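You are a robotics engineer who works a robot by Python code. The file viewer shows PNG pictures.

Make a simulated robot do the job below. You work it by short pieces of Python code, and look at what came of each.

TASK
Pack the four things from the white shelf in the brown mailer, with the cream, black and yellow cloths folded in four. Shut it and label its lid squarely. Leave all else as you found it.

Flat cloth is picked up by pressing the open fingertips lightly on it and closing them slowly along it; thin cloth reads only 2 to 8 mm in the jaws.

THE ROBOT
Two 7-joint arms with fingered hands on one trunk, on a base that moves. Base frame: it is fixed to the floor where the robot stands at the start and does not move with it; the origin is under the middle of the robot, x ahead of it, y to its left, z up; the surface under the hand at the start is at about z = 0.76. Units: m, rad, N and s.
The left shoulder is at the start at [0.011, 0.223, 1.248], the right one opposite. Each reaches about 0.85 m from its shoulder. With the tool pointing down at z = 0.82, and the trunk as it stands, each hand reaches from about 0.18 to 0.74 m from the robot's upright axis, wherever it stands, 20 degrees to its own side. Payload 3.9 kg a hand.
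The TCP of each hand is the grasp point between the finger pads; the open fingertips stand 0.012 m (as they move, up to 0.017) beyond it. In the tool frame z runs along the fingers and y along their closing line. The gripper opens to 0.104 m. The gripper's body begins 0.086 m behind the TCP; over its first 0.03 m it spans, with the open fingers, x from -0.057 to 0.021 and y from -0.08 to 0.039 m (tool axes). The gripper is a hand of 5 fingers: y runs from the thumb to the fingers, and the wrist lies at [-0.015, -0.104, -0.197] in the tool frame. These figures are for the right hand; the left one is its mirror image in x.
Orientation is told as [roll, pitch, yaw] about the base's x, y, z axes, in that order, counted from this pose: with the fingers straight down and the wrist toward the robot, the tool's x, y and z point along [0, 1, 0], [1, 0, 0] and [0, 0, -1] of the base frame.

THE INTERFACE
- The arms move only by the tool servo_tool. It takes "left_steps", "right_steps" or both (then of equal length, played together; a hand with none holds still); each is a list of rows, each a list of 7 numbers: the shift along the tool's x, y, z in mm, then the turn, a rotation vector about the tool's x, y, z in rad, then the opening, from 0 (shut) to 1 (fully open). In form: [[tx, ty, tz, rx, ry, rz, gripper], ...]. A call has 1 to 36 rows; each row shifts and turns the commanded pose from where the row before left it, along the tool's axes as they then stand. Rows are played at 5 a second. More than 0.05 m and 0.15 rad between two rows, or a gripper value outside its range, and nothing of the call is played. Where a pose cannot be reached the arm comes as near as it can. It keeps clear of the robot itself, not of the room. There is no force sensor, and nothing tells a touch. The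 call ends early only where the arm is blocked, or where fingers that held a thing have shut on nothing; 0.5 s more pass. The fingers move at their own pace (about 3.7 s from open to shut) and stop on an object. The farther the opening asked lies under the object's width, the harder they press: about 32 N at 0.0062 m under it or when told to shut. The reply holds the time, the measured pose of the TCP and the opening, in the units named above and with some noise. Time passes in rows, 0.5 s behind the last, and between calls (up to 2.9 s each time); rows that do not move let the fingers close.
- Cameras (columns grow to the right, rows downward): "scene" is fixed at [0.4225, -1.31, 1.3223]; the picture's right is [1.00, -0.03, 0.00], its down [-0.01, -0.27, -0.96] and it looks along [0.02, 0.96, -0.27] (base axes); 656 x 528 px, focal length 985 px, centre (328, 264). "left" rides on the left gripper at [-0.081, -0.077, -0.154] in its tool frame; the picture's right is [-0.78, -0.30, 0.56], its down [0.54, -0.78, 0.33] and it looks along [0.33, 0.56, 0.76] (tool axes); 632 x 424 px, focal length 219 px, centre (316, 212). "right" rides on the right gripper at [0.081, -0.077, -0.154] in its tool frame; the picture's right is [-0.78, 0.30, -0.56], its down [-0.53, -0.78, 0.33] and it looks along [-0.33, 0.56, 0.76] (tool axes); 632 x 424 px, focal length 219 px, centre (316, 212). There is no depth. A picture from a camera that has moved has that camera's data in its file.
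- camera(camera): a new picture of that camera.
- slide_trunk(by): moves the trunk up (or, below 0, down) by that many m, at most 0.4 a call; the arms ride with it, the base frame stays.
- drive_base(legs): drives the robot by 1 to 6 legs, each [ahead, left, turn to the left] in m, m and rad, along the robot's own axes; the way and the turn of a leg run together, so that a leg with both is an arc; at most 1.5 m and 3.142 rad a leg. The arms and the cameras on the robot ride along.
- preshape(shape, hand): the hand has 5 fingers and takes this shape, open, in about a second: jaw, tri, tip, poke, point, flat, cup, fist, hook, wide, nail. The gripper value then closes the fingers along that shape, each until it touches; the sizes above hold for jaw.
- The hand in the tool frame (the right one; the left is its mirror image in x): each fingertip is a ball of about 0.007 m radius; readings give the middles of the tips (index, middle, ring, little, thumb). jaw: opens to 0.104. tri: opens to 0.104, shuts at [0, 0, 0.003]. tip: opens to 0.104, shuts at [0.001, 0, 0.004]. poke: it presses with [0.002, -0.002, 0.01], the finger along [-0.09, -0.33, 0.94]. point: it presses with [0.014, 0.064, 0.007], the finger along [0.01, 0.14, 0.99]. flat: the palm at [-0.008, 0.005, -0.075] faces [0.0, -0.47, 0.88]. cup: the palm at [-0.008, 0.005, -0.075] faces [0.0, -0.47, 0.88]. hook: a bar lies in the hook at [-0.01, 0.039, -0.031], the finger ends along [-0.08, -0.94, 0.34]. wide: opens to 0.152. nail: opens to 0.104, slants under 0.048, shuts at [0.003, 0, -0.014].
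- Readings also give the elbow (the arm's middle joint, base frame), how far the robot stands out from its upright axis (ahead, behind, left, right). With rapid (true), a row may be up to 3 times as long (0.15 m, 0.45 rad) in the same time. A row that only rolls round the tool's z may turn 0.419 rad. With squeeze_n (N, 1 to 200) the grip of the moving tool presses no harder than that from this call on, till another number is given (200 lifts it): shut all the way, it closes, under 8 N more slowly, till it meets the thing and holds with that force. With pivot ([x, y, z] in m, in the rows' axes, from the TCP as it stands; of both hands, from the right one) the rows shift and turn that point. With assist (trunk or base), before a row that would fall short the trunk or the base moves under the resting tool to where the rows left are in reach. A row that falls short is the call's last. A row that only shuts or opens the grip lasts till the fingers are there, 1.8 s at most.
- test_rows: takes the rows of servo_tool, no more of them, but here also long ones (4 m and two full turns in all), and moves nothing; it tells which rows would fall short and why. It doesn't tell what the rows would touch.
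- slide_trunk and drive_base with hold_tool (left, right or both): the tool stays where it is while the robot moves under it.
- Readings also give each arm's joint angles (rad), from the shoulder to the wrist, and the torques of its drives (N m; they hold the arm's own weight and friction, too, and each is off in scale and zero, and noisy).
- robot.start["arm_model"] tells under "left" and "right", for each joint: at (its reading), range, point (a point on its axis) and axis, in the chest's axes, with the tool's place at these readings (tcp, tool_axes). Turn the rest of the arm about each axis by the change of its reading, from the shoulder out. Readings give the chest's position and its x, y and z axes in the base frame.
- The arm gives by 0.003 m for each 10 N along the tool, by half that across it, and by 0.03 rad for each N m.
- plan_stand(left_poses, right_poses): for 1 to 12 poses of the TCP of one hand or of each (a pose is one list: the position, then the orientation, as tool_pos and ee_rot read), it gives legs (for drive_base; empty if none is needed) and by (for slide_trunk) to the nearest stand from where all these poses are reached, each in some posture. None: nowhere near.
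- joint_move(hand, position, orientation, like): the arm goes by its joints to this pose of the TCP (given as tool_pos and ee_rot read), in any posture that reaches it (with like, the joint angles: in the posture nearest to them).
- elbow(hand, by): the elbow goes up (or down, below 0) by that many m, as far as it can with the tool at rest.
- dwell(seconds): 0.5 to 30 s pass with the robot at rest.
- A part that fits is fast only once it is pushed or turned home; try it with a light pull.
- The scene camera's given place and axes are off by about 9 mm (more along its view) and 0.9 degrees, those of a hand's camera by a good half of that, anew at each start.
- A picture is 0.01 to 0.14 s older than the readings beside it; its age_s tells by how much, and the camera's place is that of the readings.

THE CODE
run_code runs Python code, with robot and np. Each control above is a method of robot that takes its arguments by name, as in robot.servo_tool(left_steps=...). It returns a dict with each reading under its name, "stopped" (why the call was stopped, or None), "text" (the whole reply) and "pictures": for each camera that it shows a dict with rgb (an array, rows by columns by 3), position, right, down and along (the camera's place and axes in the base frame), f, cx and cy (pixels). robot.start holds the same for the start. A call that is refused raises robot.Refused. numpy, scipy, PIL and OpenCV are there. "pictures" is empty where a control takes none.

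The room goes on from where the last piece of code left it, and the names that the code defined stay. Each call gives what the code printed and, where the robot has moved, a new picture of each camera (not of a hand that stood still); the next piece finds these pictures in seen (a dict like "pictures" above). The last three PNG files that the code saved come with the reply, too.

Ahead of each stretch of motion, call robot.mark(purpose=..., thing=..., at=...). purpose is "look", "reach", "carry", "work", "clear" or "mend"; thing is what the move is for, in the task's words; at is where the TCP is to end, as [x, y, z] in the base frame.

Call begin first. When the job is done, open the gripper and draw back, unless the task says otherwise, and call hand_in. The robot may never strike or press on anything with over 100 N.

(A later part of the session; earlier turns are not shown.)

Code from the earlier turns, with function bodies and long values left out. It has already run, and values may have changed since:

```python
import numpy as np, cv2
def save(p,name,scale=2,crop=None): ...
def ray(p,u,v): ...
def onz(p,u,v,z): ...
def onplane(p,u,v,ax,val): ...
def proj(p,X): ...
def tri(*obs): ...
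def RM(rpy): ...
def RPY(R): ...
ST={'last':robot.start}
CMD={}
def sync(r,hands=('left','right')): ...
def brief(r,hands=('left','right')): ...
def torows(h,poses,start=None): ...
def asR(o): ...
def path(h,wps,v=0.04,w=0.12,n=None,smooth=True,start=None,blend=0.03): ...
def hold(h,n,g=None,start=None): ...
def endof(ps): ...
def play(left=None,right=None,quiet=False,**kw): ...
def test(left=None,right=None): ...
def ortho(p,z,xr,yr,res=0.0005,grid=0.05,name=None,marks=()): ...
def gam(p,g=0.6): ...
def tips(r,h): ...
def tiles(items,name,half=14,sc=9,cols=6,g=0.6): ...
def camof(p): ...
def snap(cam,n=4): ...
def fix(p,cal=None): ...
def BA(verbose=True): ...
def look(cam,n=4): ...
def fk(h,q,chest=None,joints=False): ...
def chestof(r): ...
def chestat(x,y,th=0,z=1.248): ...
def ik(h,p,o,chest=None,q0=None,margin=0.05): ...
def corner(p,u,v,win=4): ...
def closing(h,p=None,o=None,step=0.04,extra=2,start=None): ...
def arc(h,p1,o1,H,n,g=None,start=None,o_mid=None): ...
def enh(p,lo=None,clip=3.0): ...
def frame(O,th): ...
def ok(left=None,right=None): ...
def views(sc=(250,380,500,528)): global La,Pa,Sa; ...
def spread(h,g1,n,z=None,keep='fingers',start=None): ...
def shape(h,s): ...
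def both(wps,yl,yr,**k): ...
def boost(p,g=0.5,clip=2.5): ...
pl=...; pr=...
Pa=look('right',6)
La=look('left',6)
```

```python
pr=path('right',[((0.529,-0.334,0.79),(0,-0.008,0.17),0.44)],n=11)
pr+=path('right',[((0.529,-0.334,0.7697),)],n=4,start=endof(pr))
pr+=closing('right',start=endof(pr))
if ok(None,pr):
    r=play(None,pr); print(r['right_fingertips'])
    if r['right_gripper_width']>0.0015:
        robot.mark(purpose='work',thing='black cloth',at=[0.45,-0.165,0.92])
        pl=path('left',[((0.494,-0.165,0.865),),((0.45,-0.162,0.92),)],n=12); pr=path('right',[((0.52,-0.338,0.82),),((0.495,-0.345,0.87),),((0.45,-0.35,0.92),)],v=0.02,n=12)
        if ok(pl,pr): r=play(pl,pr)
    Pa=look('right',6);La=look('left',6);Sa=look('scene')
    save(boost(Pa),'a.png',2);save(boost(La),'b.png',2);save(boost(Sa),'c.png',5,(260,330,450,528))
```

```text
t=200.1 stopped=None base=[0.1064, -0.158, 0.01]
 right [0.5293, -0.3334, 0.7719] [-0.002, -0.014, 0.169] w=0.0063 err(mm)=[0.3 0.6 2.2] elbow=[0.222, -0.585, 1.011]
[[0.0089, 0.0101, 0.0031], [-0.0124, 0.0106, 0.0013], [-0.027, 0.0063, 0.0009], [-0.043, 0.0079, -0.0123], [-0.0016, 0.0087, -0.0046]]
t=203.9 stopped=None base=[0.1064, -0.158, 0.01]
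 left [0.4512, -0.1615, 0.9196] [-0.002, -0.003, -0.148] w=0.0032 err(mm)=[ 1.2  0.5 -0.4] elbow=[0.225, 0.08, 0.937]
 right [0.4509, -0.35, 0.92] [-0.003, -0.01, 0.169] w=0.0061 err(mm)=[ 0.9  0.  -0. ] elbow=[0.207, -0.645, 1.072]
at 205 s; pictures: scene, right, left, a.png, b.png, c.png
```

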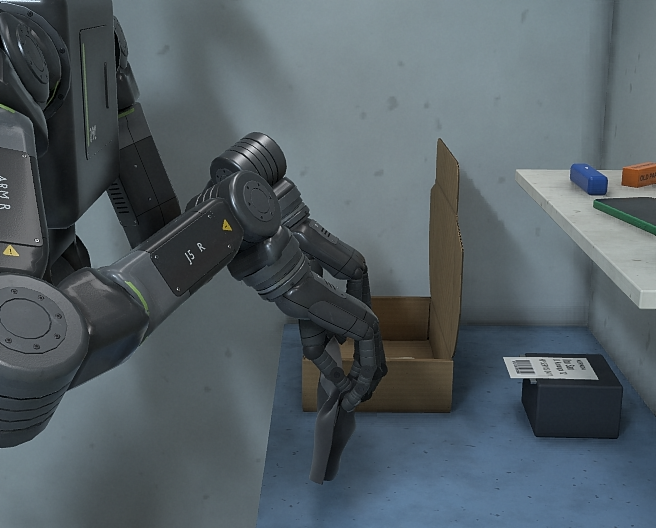

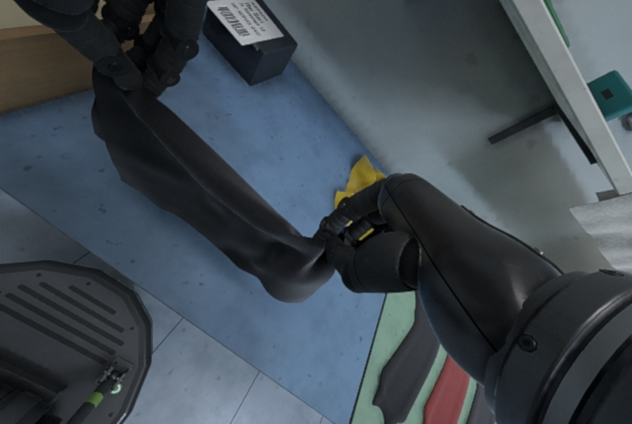

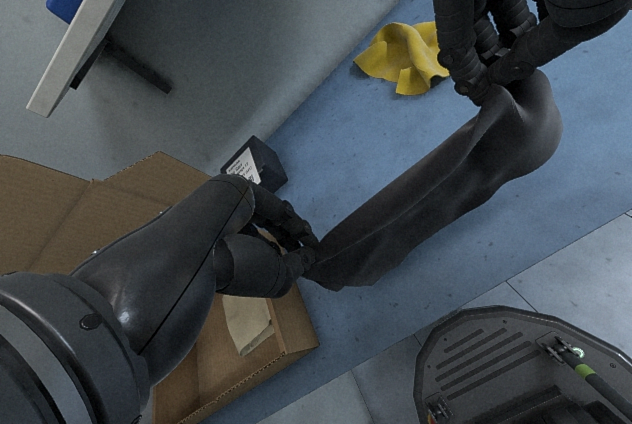

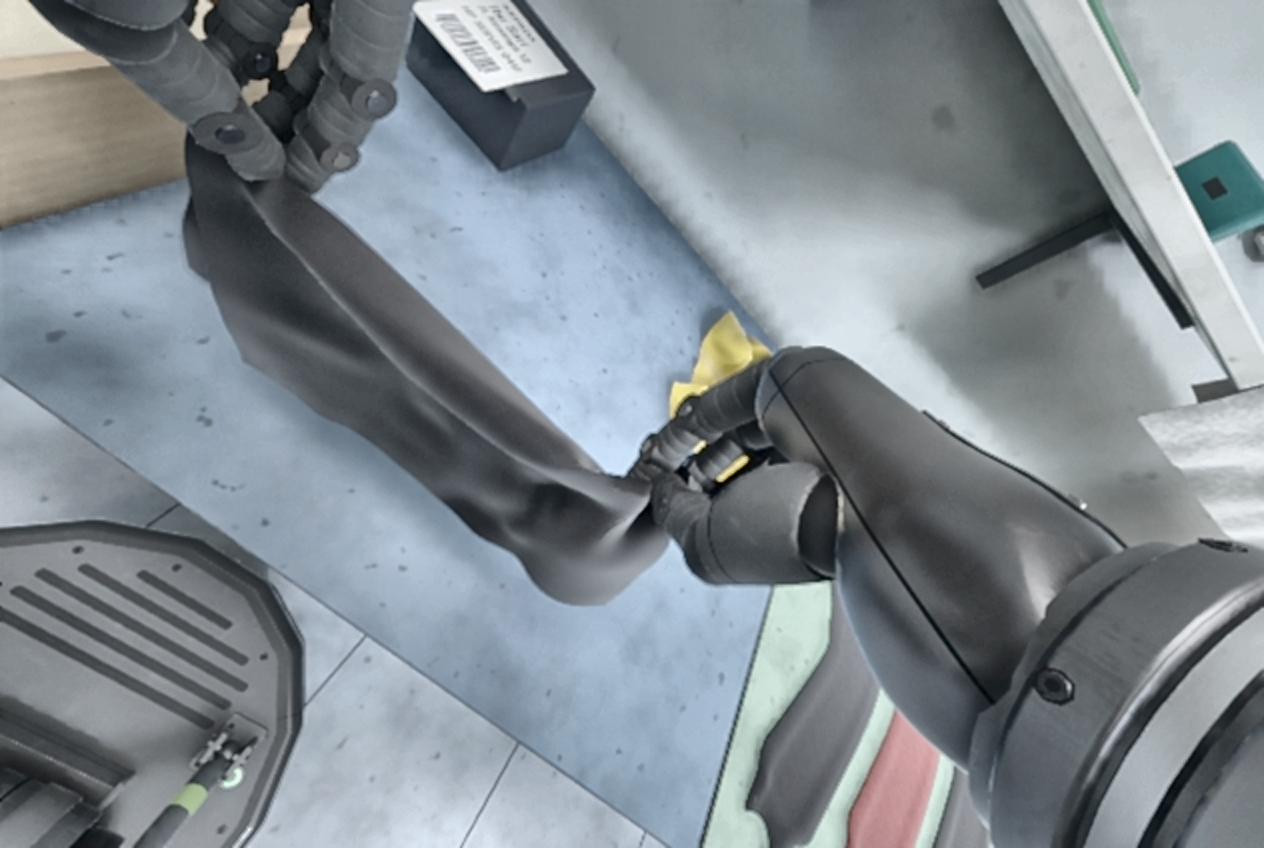

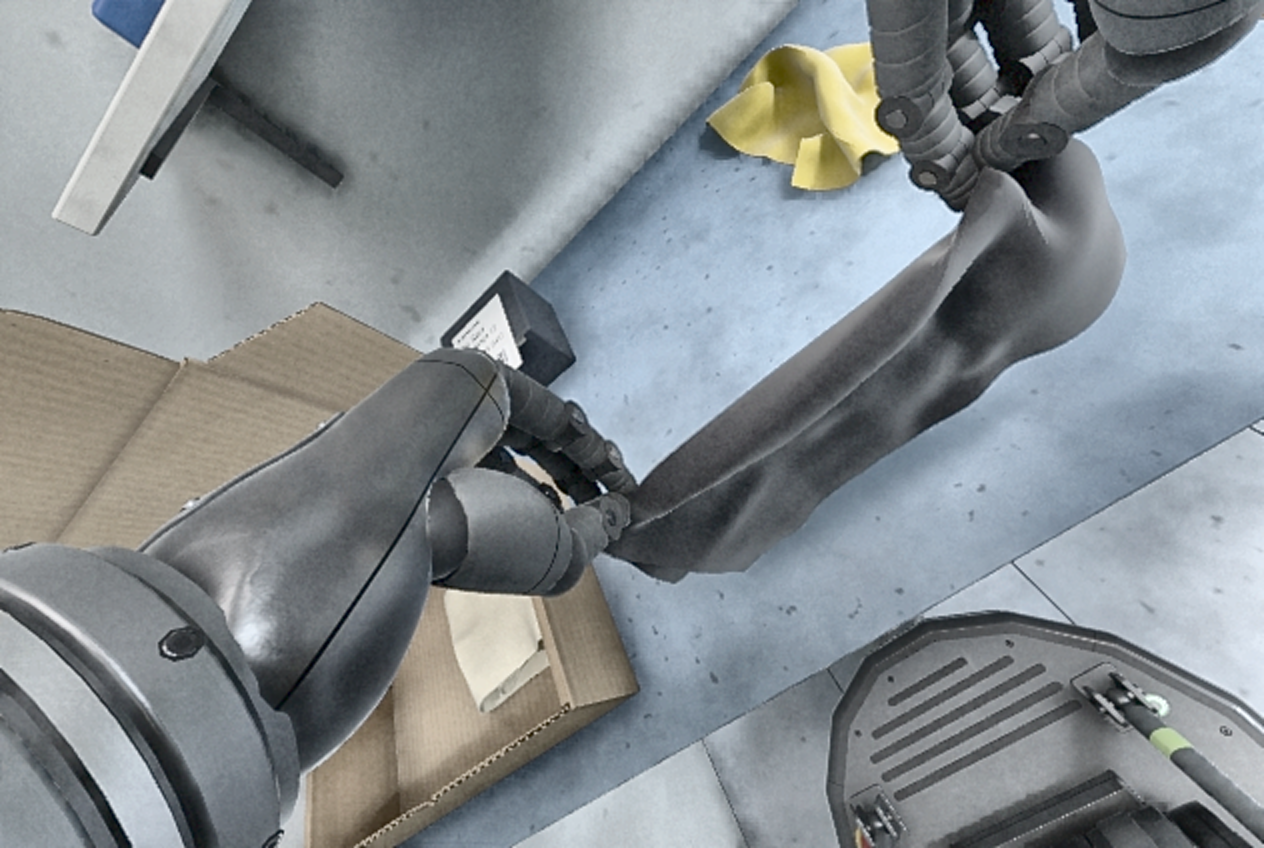

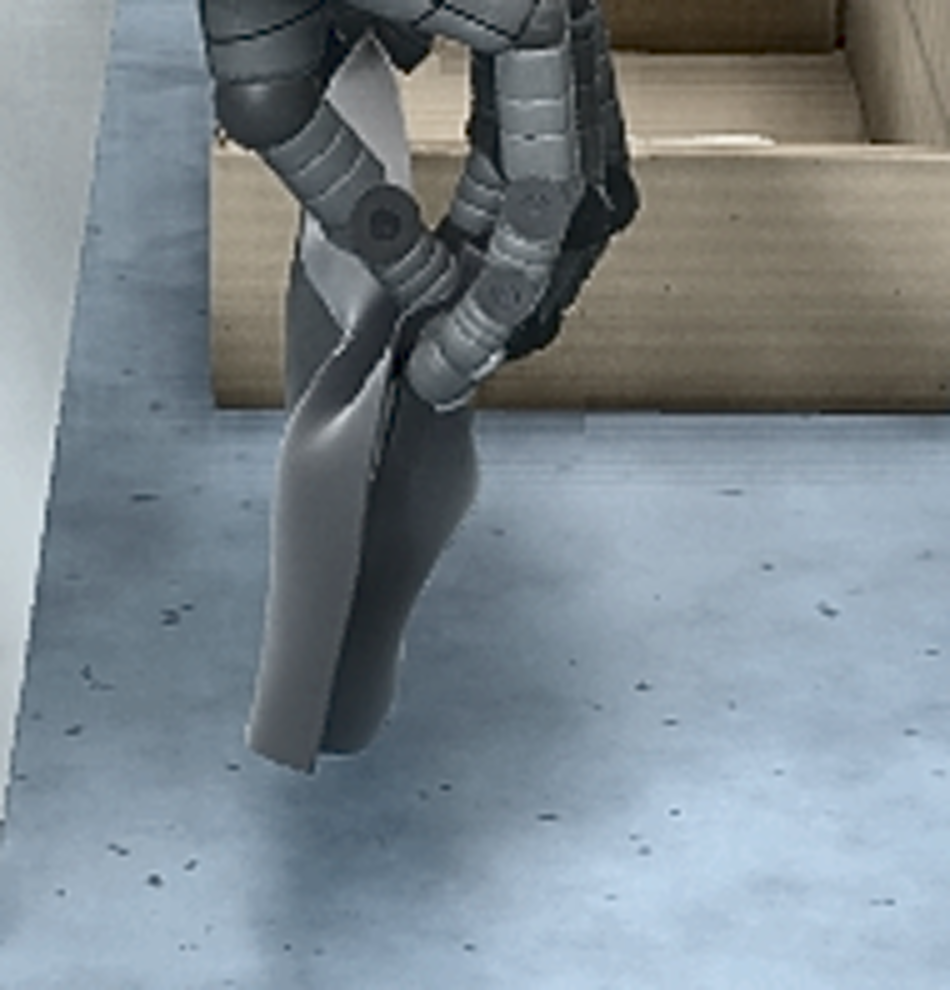

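```python
print(onplane(Sa,322,484,1,-0.36))
robot.mark(purpose='work',thing='black cloth',at=[0.55,-0.16,0.781])
W=[(0.418,0.885,0),(0.455,0.853,0.05),(0.50,0.81,0.15),(0.55,0.781,0.25)]
pl=path('left',[((x,-0.16,z),(0,p,-0.12)) for x,z,p in W],v=0.014,n=18,blend=0.012)
pr=path('right',[((x,-0.353,z),(0,p,0.12)) for x,z,p in W],v=0.014,n=18,blend=0.012)
if ok(pl,pr):
    r=play(pl,pr)
    Pa=look('right',6);La=look('left',6);Sa=look('scene')
    ortho(boost(Pa),0.765,(0.38,0.62),(-0.43,-0.10),0.0003,name='a.png',grid=0.02)
    ortho(boost(La),0.765,(0.38,0.62),(-0.43,-0.10),0.0003,name='b.png',grid=0.02)
    save(boost(Sa),'c.png',5,(290,400,480,528))
```

```text
[ 0.4355 -0.36    0.8192]
t=208.6 stopped=None base=[0.1064, -0.158, 0.01]
 left [0.5524, -0.1605, 0.7802] [-0.005, 0.248, -0.117] w=0.0029 err(mm)=[ 2.4 -0.5 -0.8] elbow=[0.273, 0.059, 0.958]
 right [0.5519, -0.3526, 0.7801] [0.0, 0.244, 0.124] w=0.0059 err(mm)=[ 1.9  0.4 -0.9] elbow=[0.27, -0.569, 1.024]
at 209 s; pictures: scene, right, left, a.png, b.png, c.png
```

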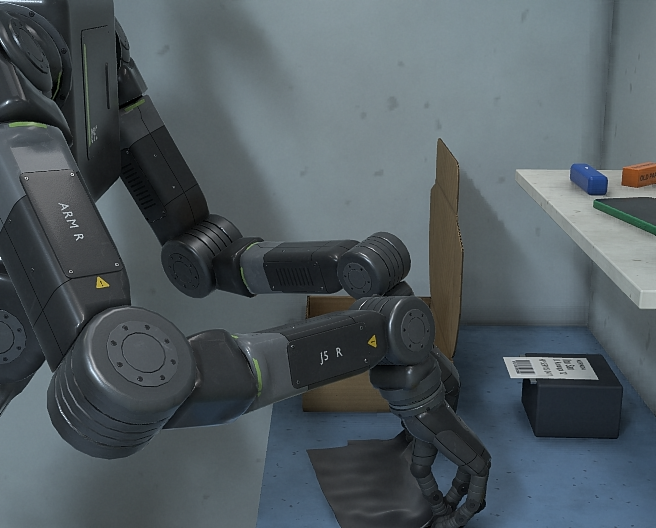

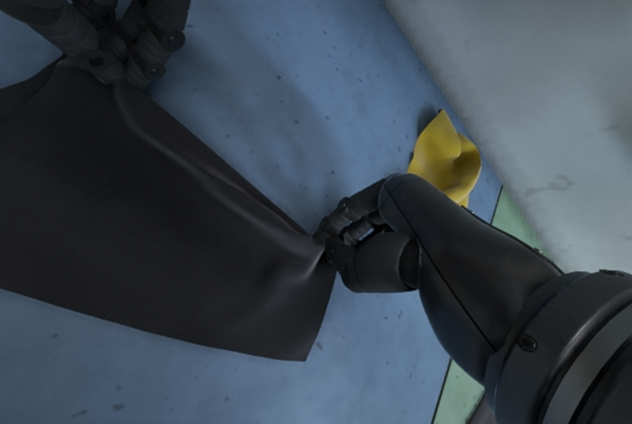

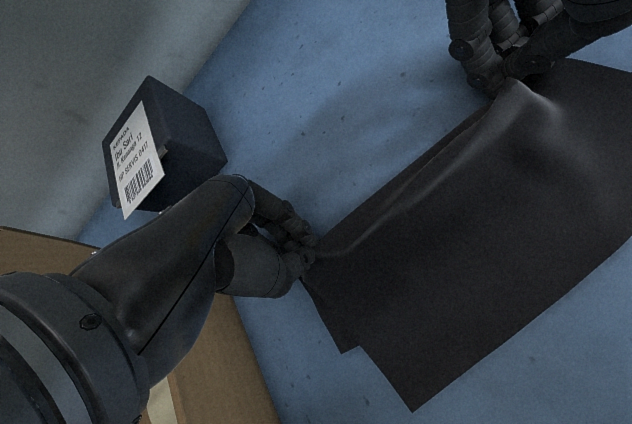

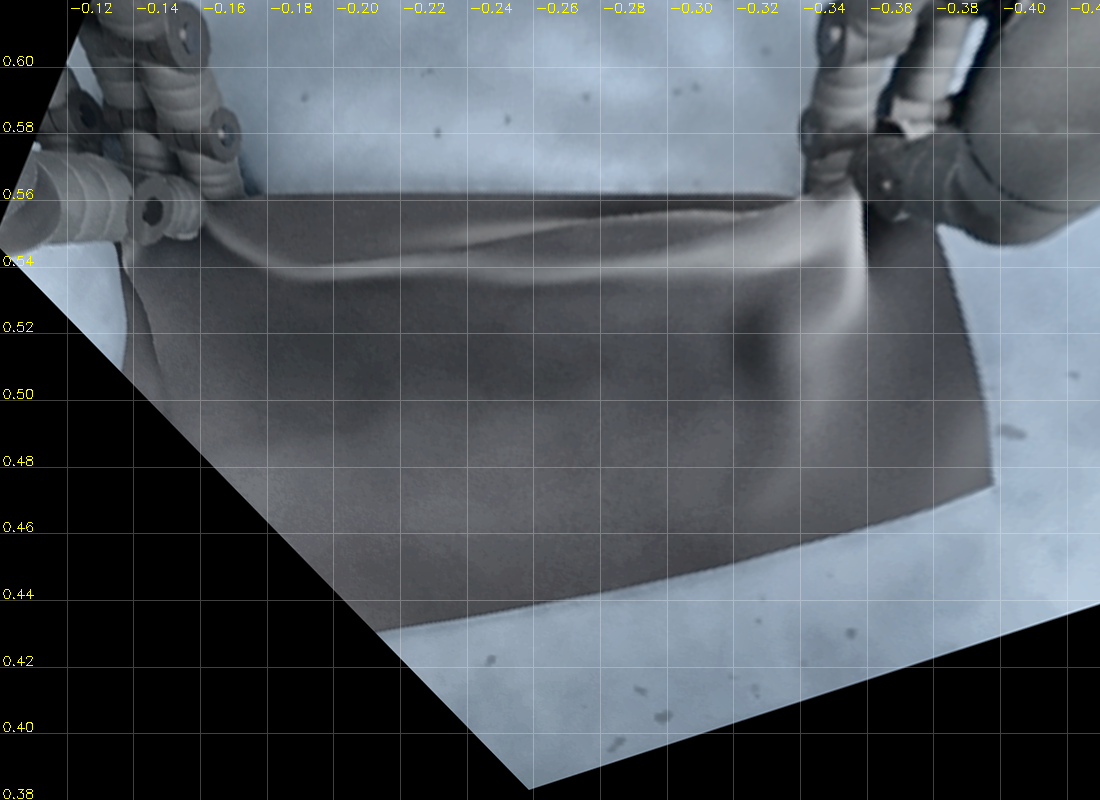

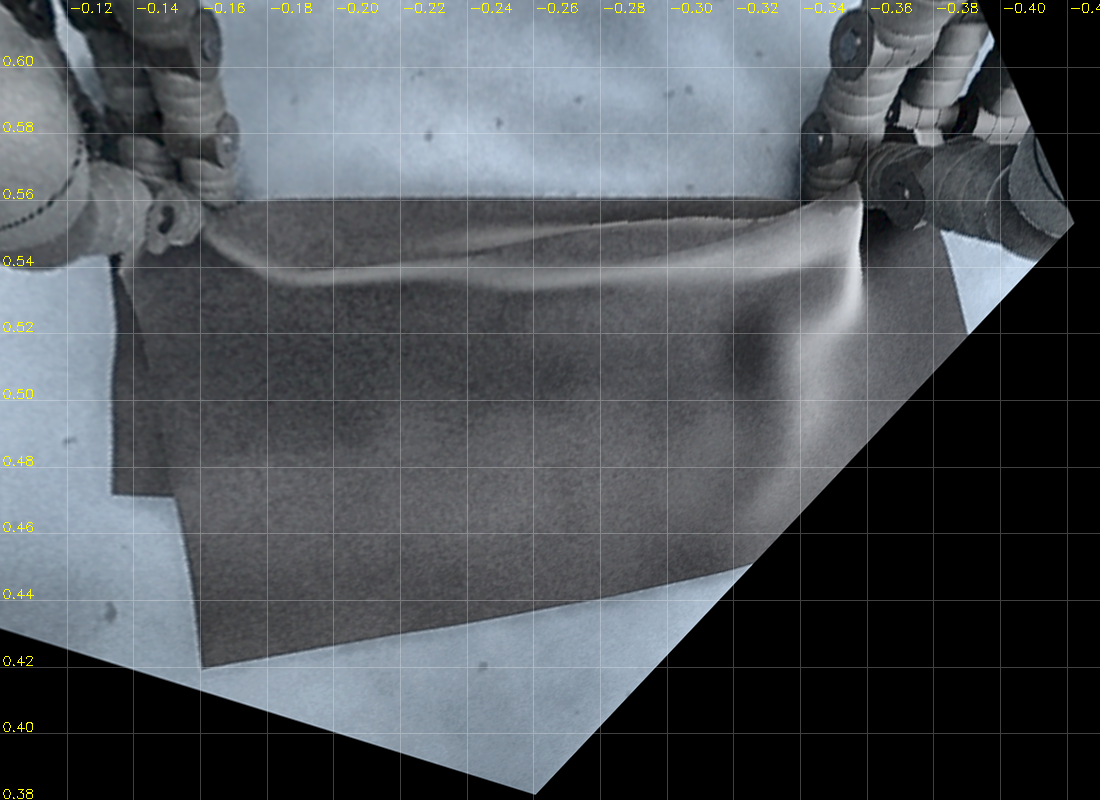

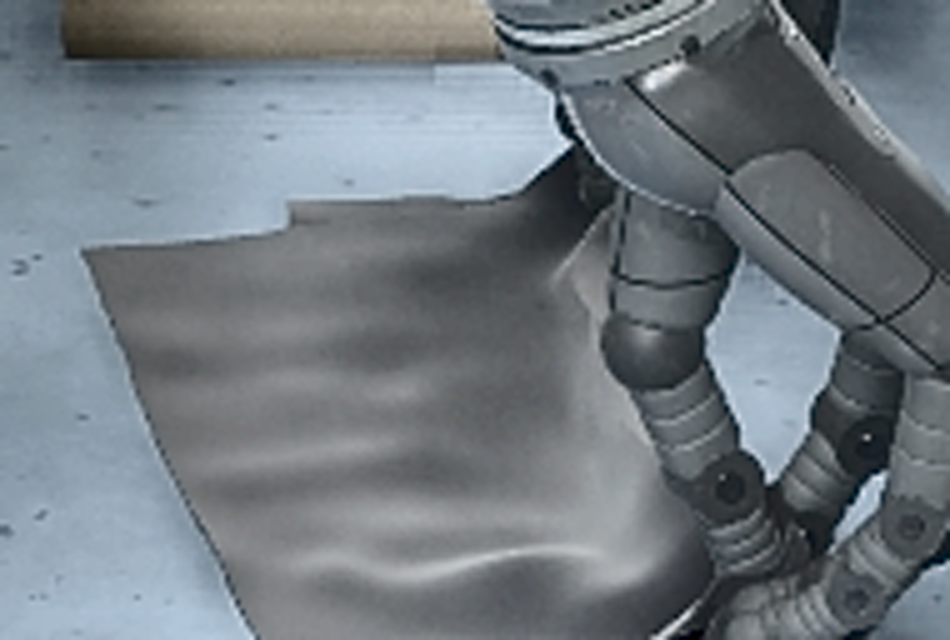

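```python
robot.mark(purpose='mend',thing='black cloth',at=[0.445,-0.193,0.77])
p0=CMD['left']['p']
pl=path('left',[(p0+[0.003,0,0.002],None,0.28)],n=6,smooth=False)
pl+=path('left',[(p0+[0.005,0,0.04],(0,0.15,-0.25),0.42),((0.46,-0.185,0.83),(0,0,-1.0),0.43)],start=endof(pl),n=11)
if ok(pl):
    r=play(pl)
    Pa=look('right',6);La=look('left',6);Sa=look('scene')
    ortho(boost(Pa),0.763,(0.38,0.62),(-0.43,-0.10),0.0003,name='a.png',grid=0.02)
    ortho(boost(La),0.763,(0.38,0.62),(-0.43,-0.10),0.0003,name='b.png',grid=0.02)
    save(boost(Sa),'c.png',5,(290,400,480,528))
```

```text
t=213.8 stopped=None base=[0.1064, -0.158, 0.01]
 left [0.4616, -0.1848, 0.8283] [0.002, 0.002, -1.004] w=0.0428 err(mm)=[ 1.6  0.2 -1.7] elbow=[0.248, 0.154, 0.959]
at 214 s; pictures: scene, left, a.png, b.png, c.png
```

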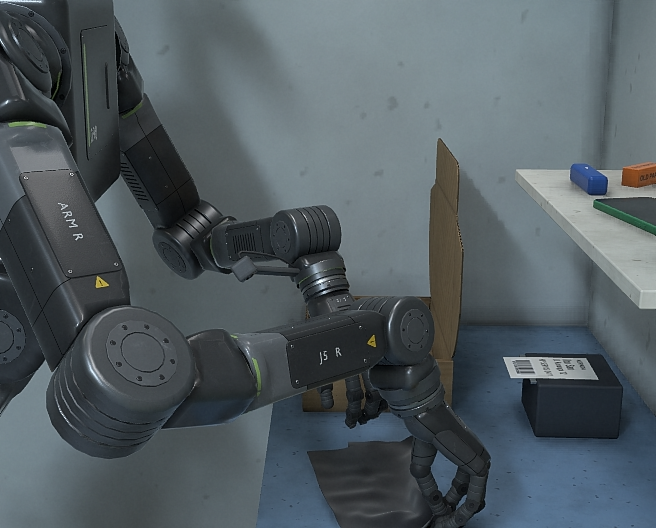

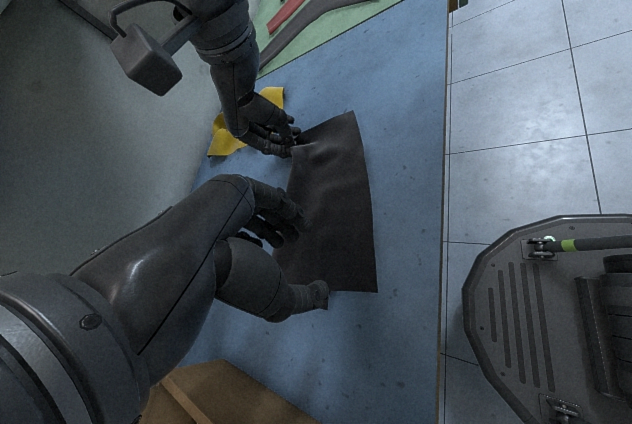

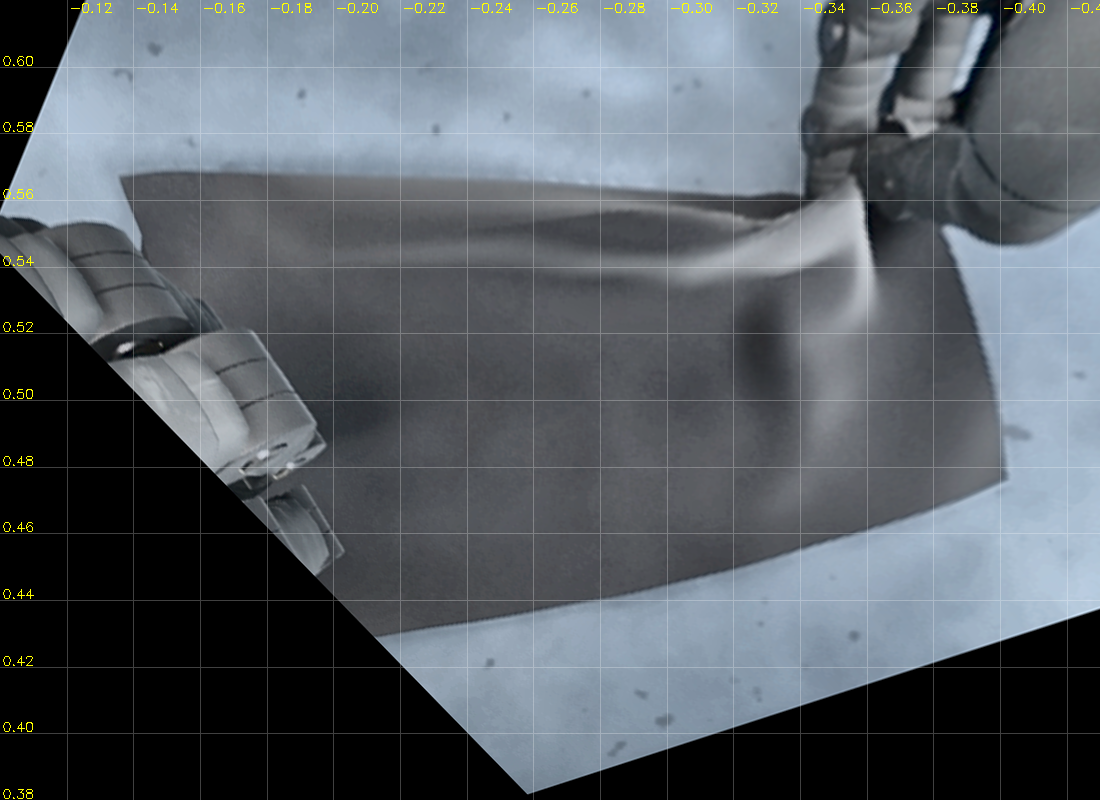

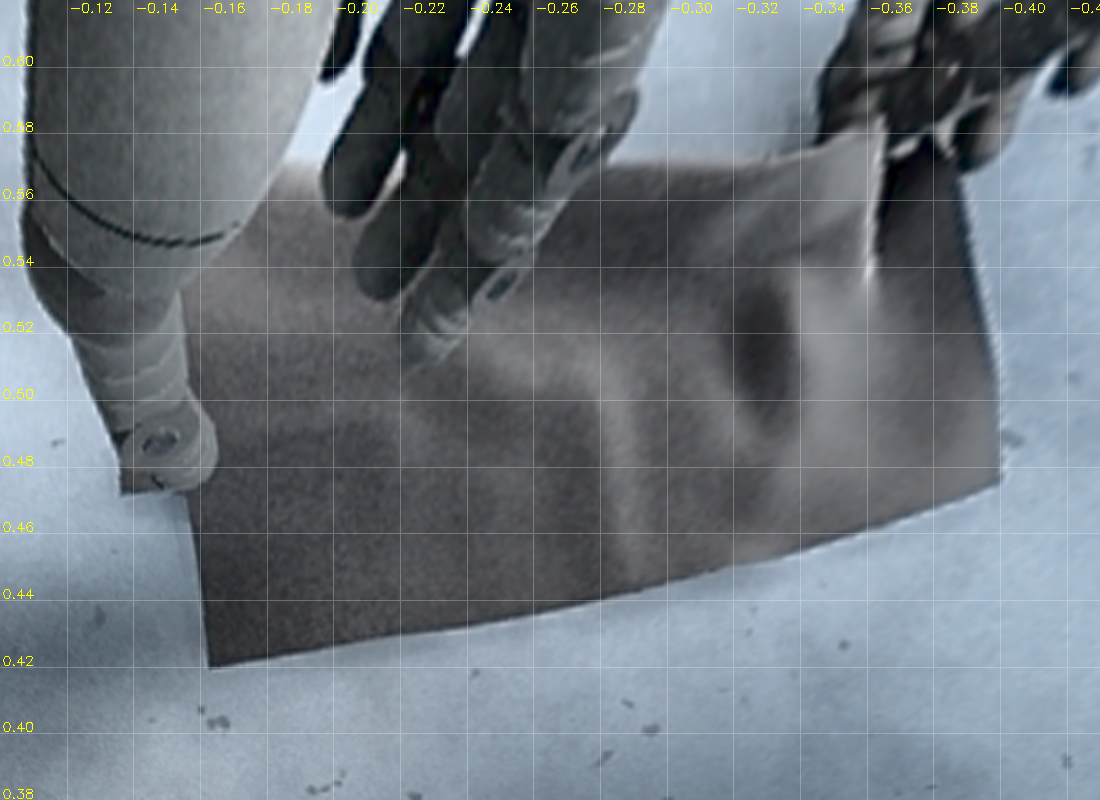

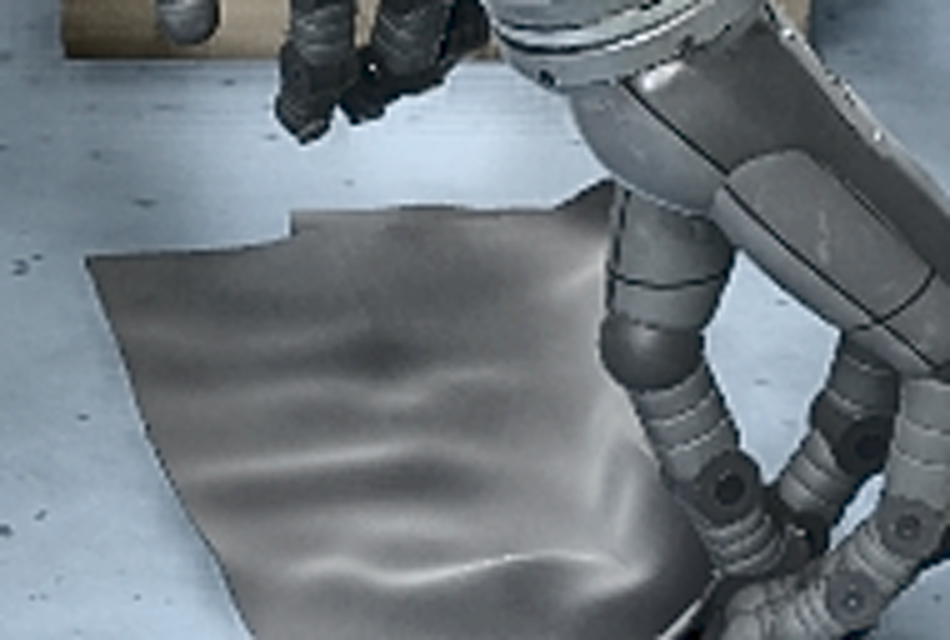

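```python
robot.mark(purpose='mend',thing='black cloth',at=[0.444,-0.197,0.77])
p0=CMD['right']['p']
pr=path('right',[(p0+[0.003,0,0.002],None,0.28)],n=6,smooth=False)
pr+=path('right',[(p0+[0.005,-0.003,0.04],(0,0.15,0.25),0.42),((0.54,-0.45,0.87),(0,0,1.0),0.45)],start=endof(pr),n=11)
pl=hold('left',9)+path('left',[((0.444,-0.197,0.785),(0,0,-1.1),0.42)],n=5)
pl+=path('left',[((0.444,-0.197,0.7697),)],n=3,start=endof(pl))
if ok(pl,pr):
    r=play(pl,pr); print(tips(r,'left'))
    Pa=look('right',6);La=look('left',6)
    ortho(boost(Pa),0.763,(0.38,0.62),(-0.43,-0.10),0.0003,name='a.png',grid=0.02)
    save(boost(Pa),'b.png',4,(130,60,360,300))
```

```text
t=218.5 stopped=None base=[0.1064, -0.158, 0.01]
 left [0.446, -0.1971, 0.7719] [0.005, -0.002, -1.1] w=0.0439 err(mm)=[ 2.  -0.1  2.2] elbow=[0.235, 0.15, 0.9531]
 right [0.5412, -0.4497, 0.8695] [-0.002, -0.004, 1.002] w=0.0464 err(mm)=[ 1.2  0.3 -0.5] elbow=[0.224, -0.6649, 1.121]
[[ 0.4537 -0.2246  0.7673]
 [ 0.469  -0.2177  0.7676]
 [ 0.484  -0.2111  0.7717]
 [ 0.4986 -0.2069  0.7841]
 [ 0.4323 -0.1692  0.7685]]
at 219 s; pictures: scene, right, left, a.png, b.png
```

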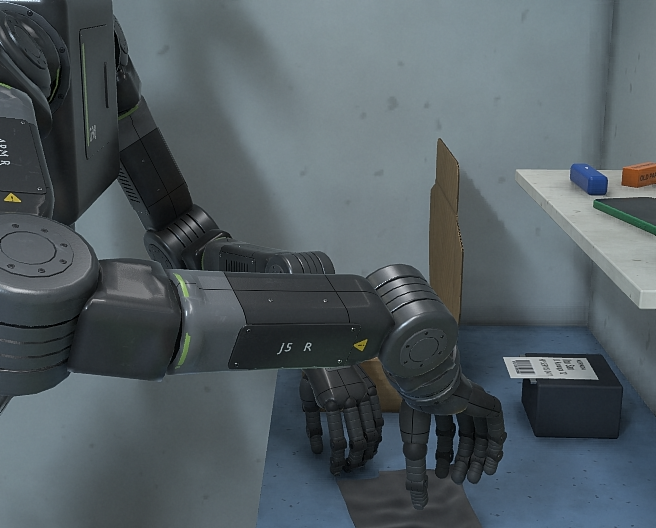

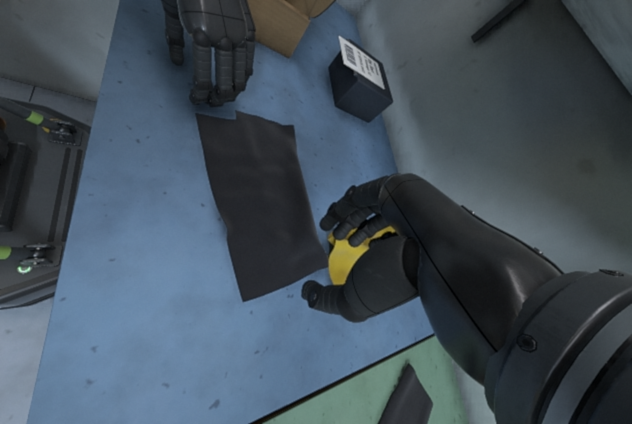

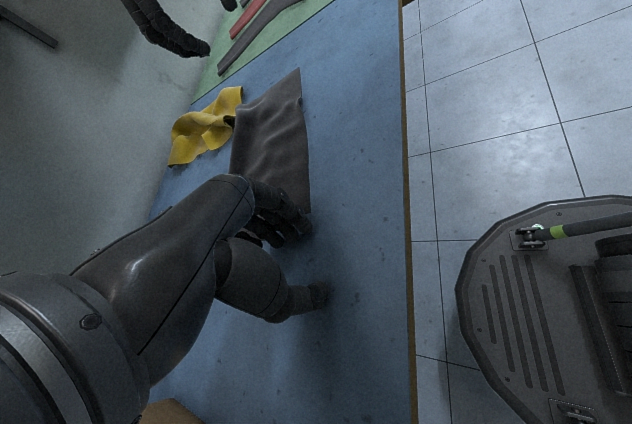

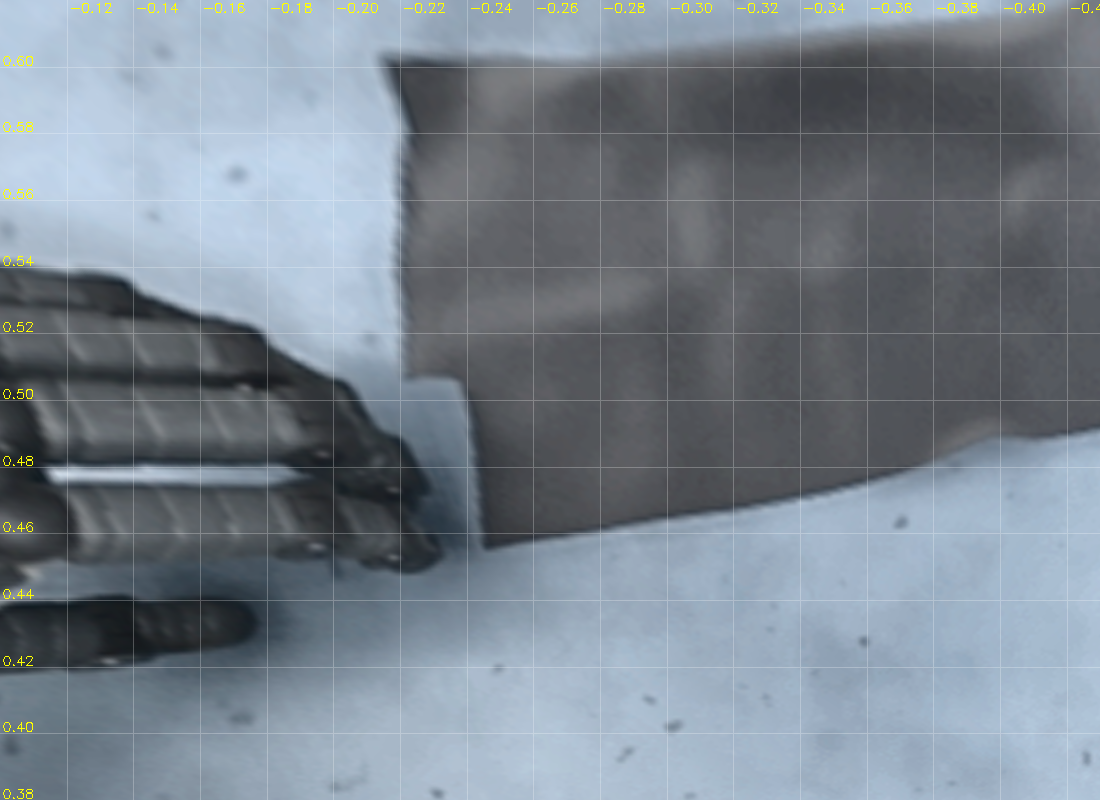

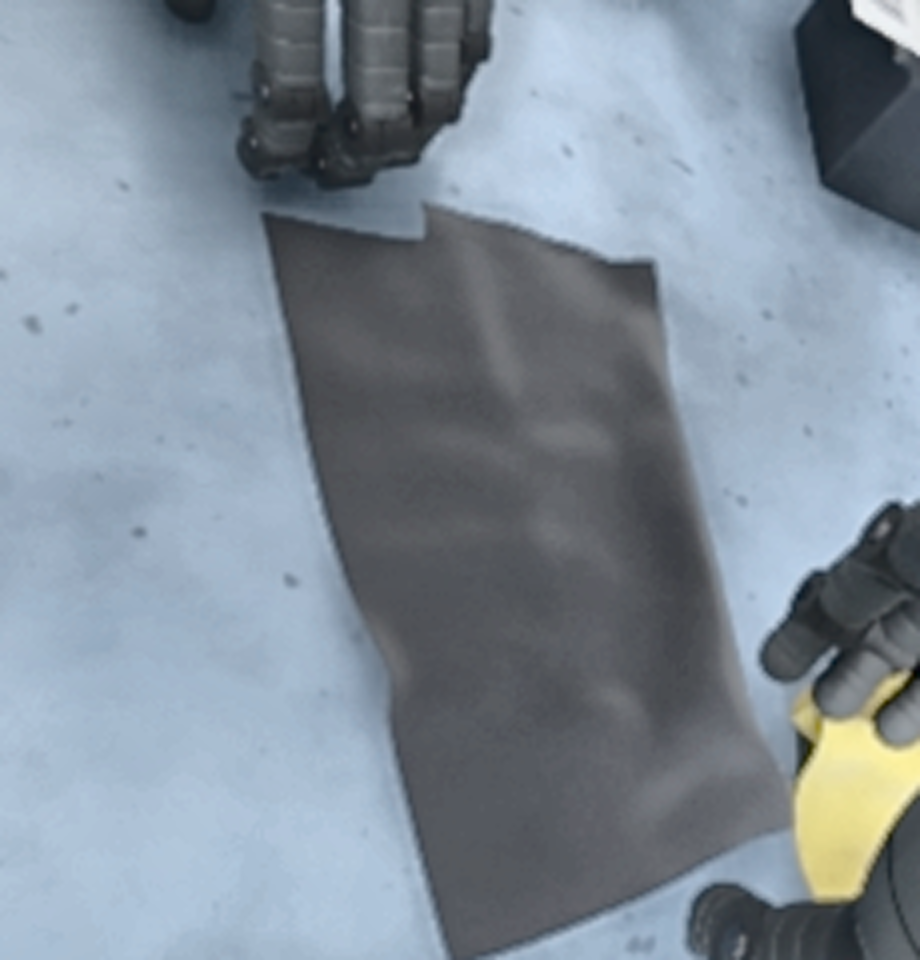

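```python
robot.mark(purpose='mend',thing='black cloth',at=[0.479,-0.279,0.77])
pl=path('left',[((0.447,-0.203,0.792),),((0.479,-0.279,0.792),),((0.479,-0.279,0.779),)],v=0.02,n=8,blend=0.01)
pl+=path('left',[((0.479,-0.279,0.7697),)],n=2,start=endof(pl))
pl+=closing('left',p=pl[-1][0]+pl[-1][1][:,1]*0.012,start=endof(pl))
if ok(pl):
    r=play(pl); print(r['left_fingertips'])
    Pa=look('right',6);La=look('left',6)
    ortho(boost(Pa),0.763,(0.42,0.66),(-0.52,-0.18),0.0003,name='a.png',grid=0.02)
    ortho(boost(La),0.763,(0.42,0.66),(-0.52,-0.18),0.0003,name='b.png',grid=0.02)
```

```text
t=223.7 stopped=None base=[0.1064, -0.158, 0.01]
 left [0.4874, -0.2905, 0.7727] [0.002, -0.005, -1.1] w=0.0000 err(mm)=[ 3.  -0.8  3. ] elbow=[0.278, 0.06, 0.961]
[[-0.0056, 0.0033, 0.005], [0.0109, 0.0008, 0.0046], [0.0277, 0.0002, 0.0003], [0.043, 0.0018, -0.0119], [0.0017, -0.004, 0.0048]]
at 230 s; pictures: scene, left, a.png, b.png
```

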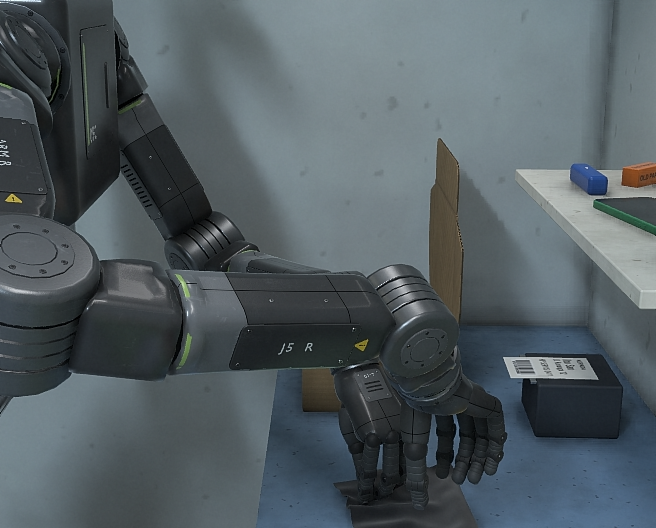

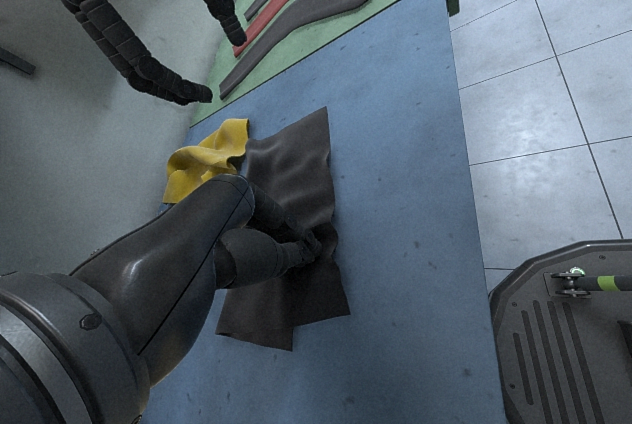

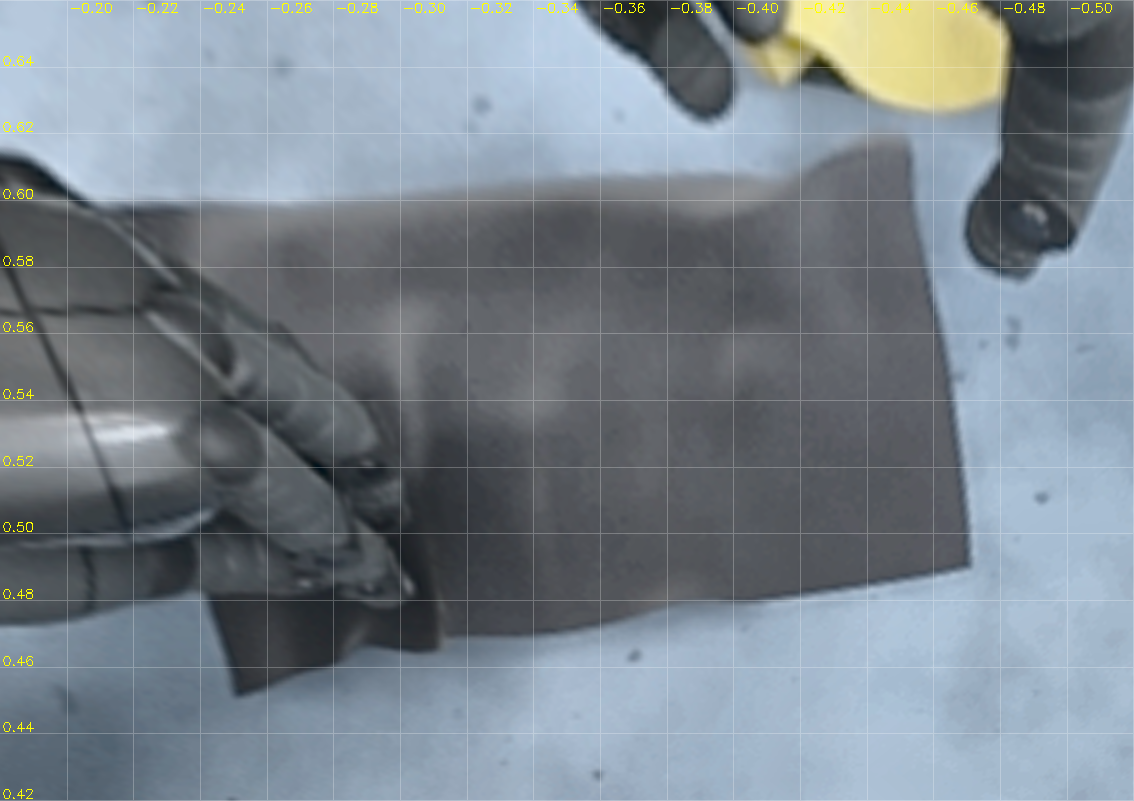

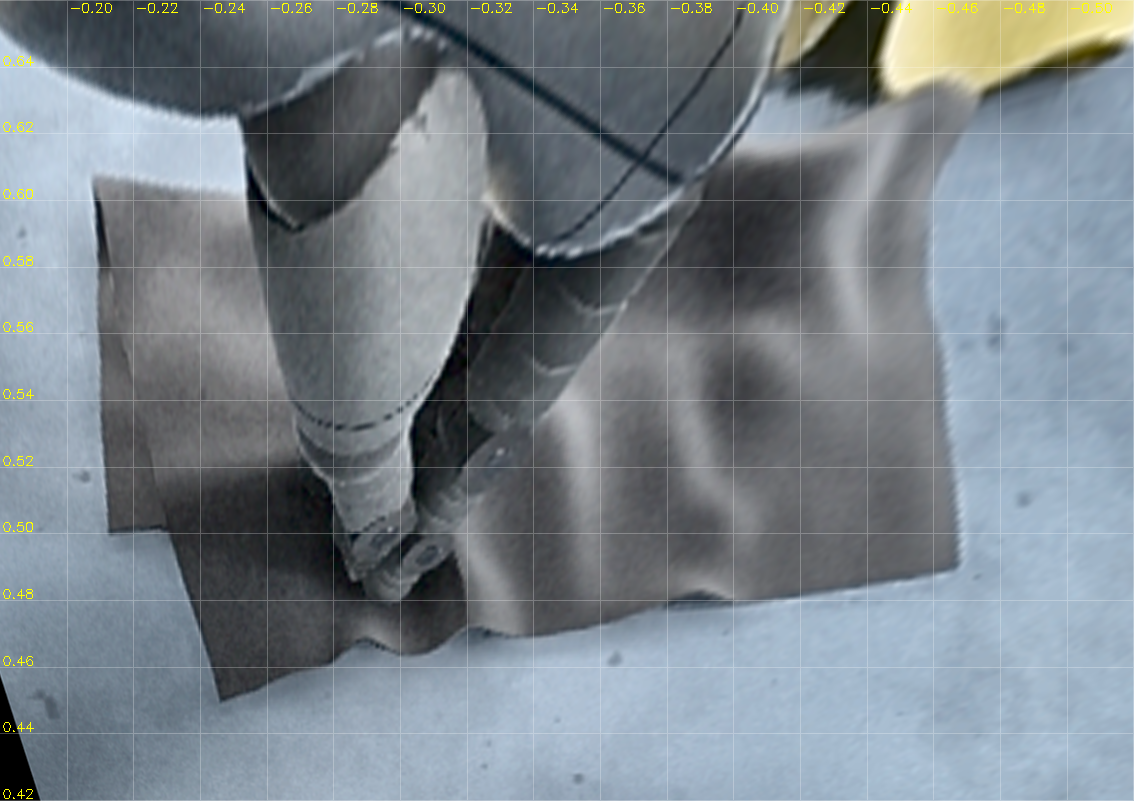

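```python
def level(h,yaw,bias=0.0005,r=None):
    f=np.array((r or ST['last'])[h+'_fingertips']); k=int(np.argmax(f[:2,2]))
    dz=f[k,2]-f[4,2]+bias; return -float(dz/(f[k,1]-f[4,1]))
def pinch(h,xy,yaw,layers=1,shift=0.008,press=0.003,dfinger=0.0):
    """from just above, opened: level the tips, press lightly, close slowly"""
    pit=level(h,yaw,0.0005+dfinger); f=np.array(ST['last'][h+'_fingertips'])
    R=RM((0,pit,yaw)); low=(f@R.T)[[0,1,4],2].min()
    z=0.7675+0.0008*layers-low-press
    ps=path(h,[((xy[0],xy[1],z+0.006),R),((xy[0],xy[1],z),)],n=3,blend=0)
    y=R[:,1].copy();y[2]=0
    ps+=closing(h,p=ps[-1][0]+y*shift,start=endof(ps))
    print(h,'pitch %.3f z %.4f'%(pit,z)); return ps
pl=path('left',[(CMD['left']['p']+[0,0,0.016],None,0.05),((0.4725,-0.2805,0.786),(0,-0.02,-1.2),0.43)],n=10,smooth=False,blend=0)
pl=path('left',[(CMD['left']['p']+[0,0,0.016],None,0.1)],n=2)
pl+=path('left',[((0.4725,-0.2805,0.786),(0,-0.02,-1.2),0.43)],n=8,smooth=False,start=endof(pl))
r=play(pl); print(r['left_fingertips'])
Pa=look('right',4);La=look('left',4)
ortho(boost(La),0.763,(0.42,0.66),(-0.52,-0.18),0.0003,name='a.png',grid=0.02,marks=tips(r,'left'))
```

```text
t=235.0 stopped=None base=[0.1064, -0.158, 0.01]
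 left [0.474, -0.2806, 0.7849] [-0.004, -0.019, -1.199] w=0.0441 err(mm)=[ 1.5 -0.1 -1.1] elbow=[0.279, 0.078, 0.962]
[[-0.0059, 0.0306, 0.0036], [0.0105, 0.0302, 0.004], [0.0278, 0.0297, 0.0001], [0.043, 0.0303, -0.0118], [-0.0001, -0.0304, 0.0032]]
at 235 s; pictures: scene, left, a.png
```

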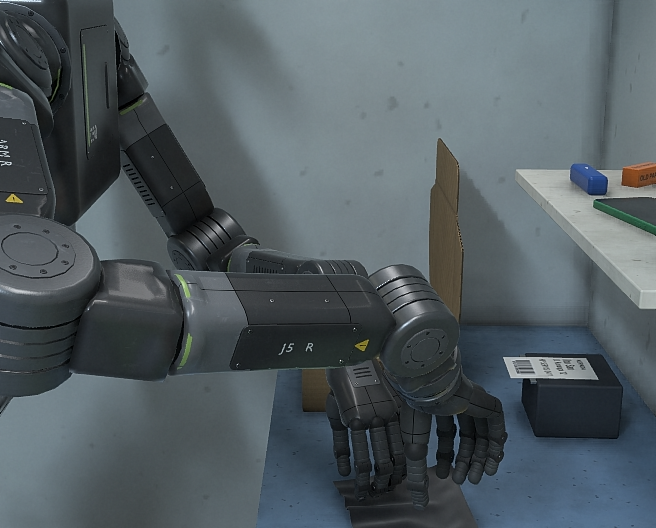

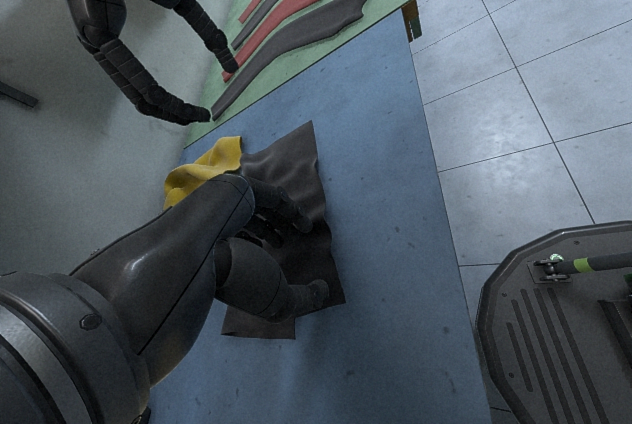

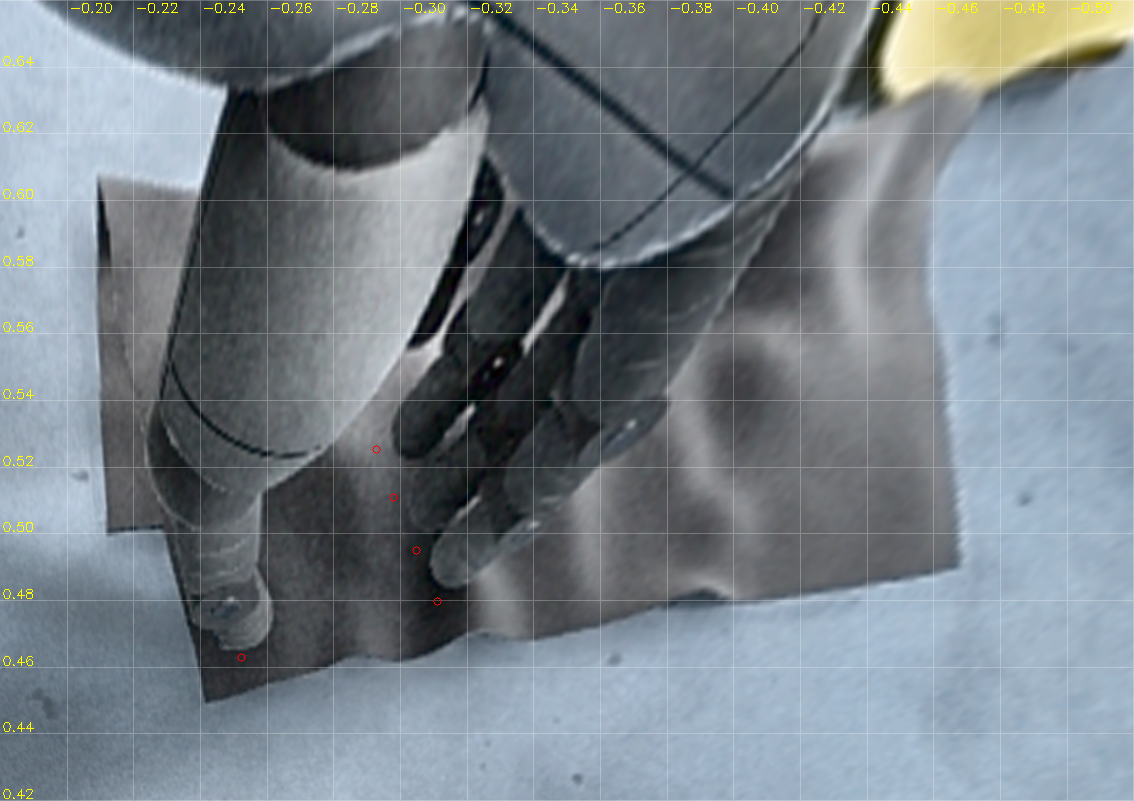

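```python
pl=pinch('left',(0.4715,-0.2805),-1.2,shift=0.008)
r=play(pl); print(r['left_fingertips'])
Pa=look('right',4);La=look('left',4)
ortho(boost(La),0.763,(0.42,0.66),(-0.52,-0.18),0.0003,name='a.png',grid=0.02,marks=tips(r,'left'))
```

```text
left pitch -0.021 z 0.7692
t=240.7 stopped=None base=[0.1064, -0.158, 0.01]
 left [0.4752, -0.2885, 0.7718] [-0.005, -0.026, -1.199] w=0.0059 err(mm)=[ 0.8 -0.5  2.6] elbow=[0.278, 0.071, 0.9611]
[[-0.002, 0.0128, 0.0035], [0.011, 0.0055, 0.002], [0.0278, 0.0067, 0.0007], [0.043, 0.0094, -0.0117], [-0.0012, -0.0022, 0.0004]]
at 242 s; pictures: scene, left, a.png
```

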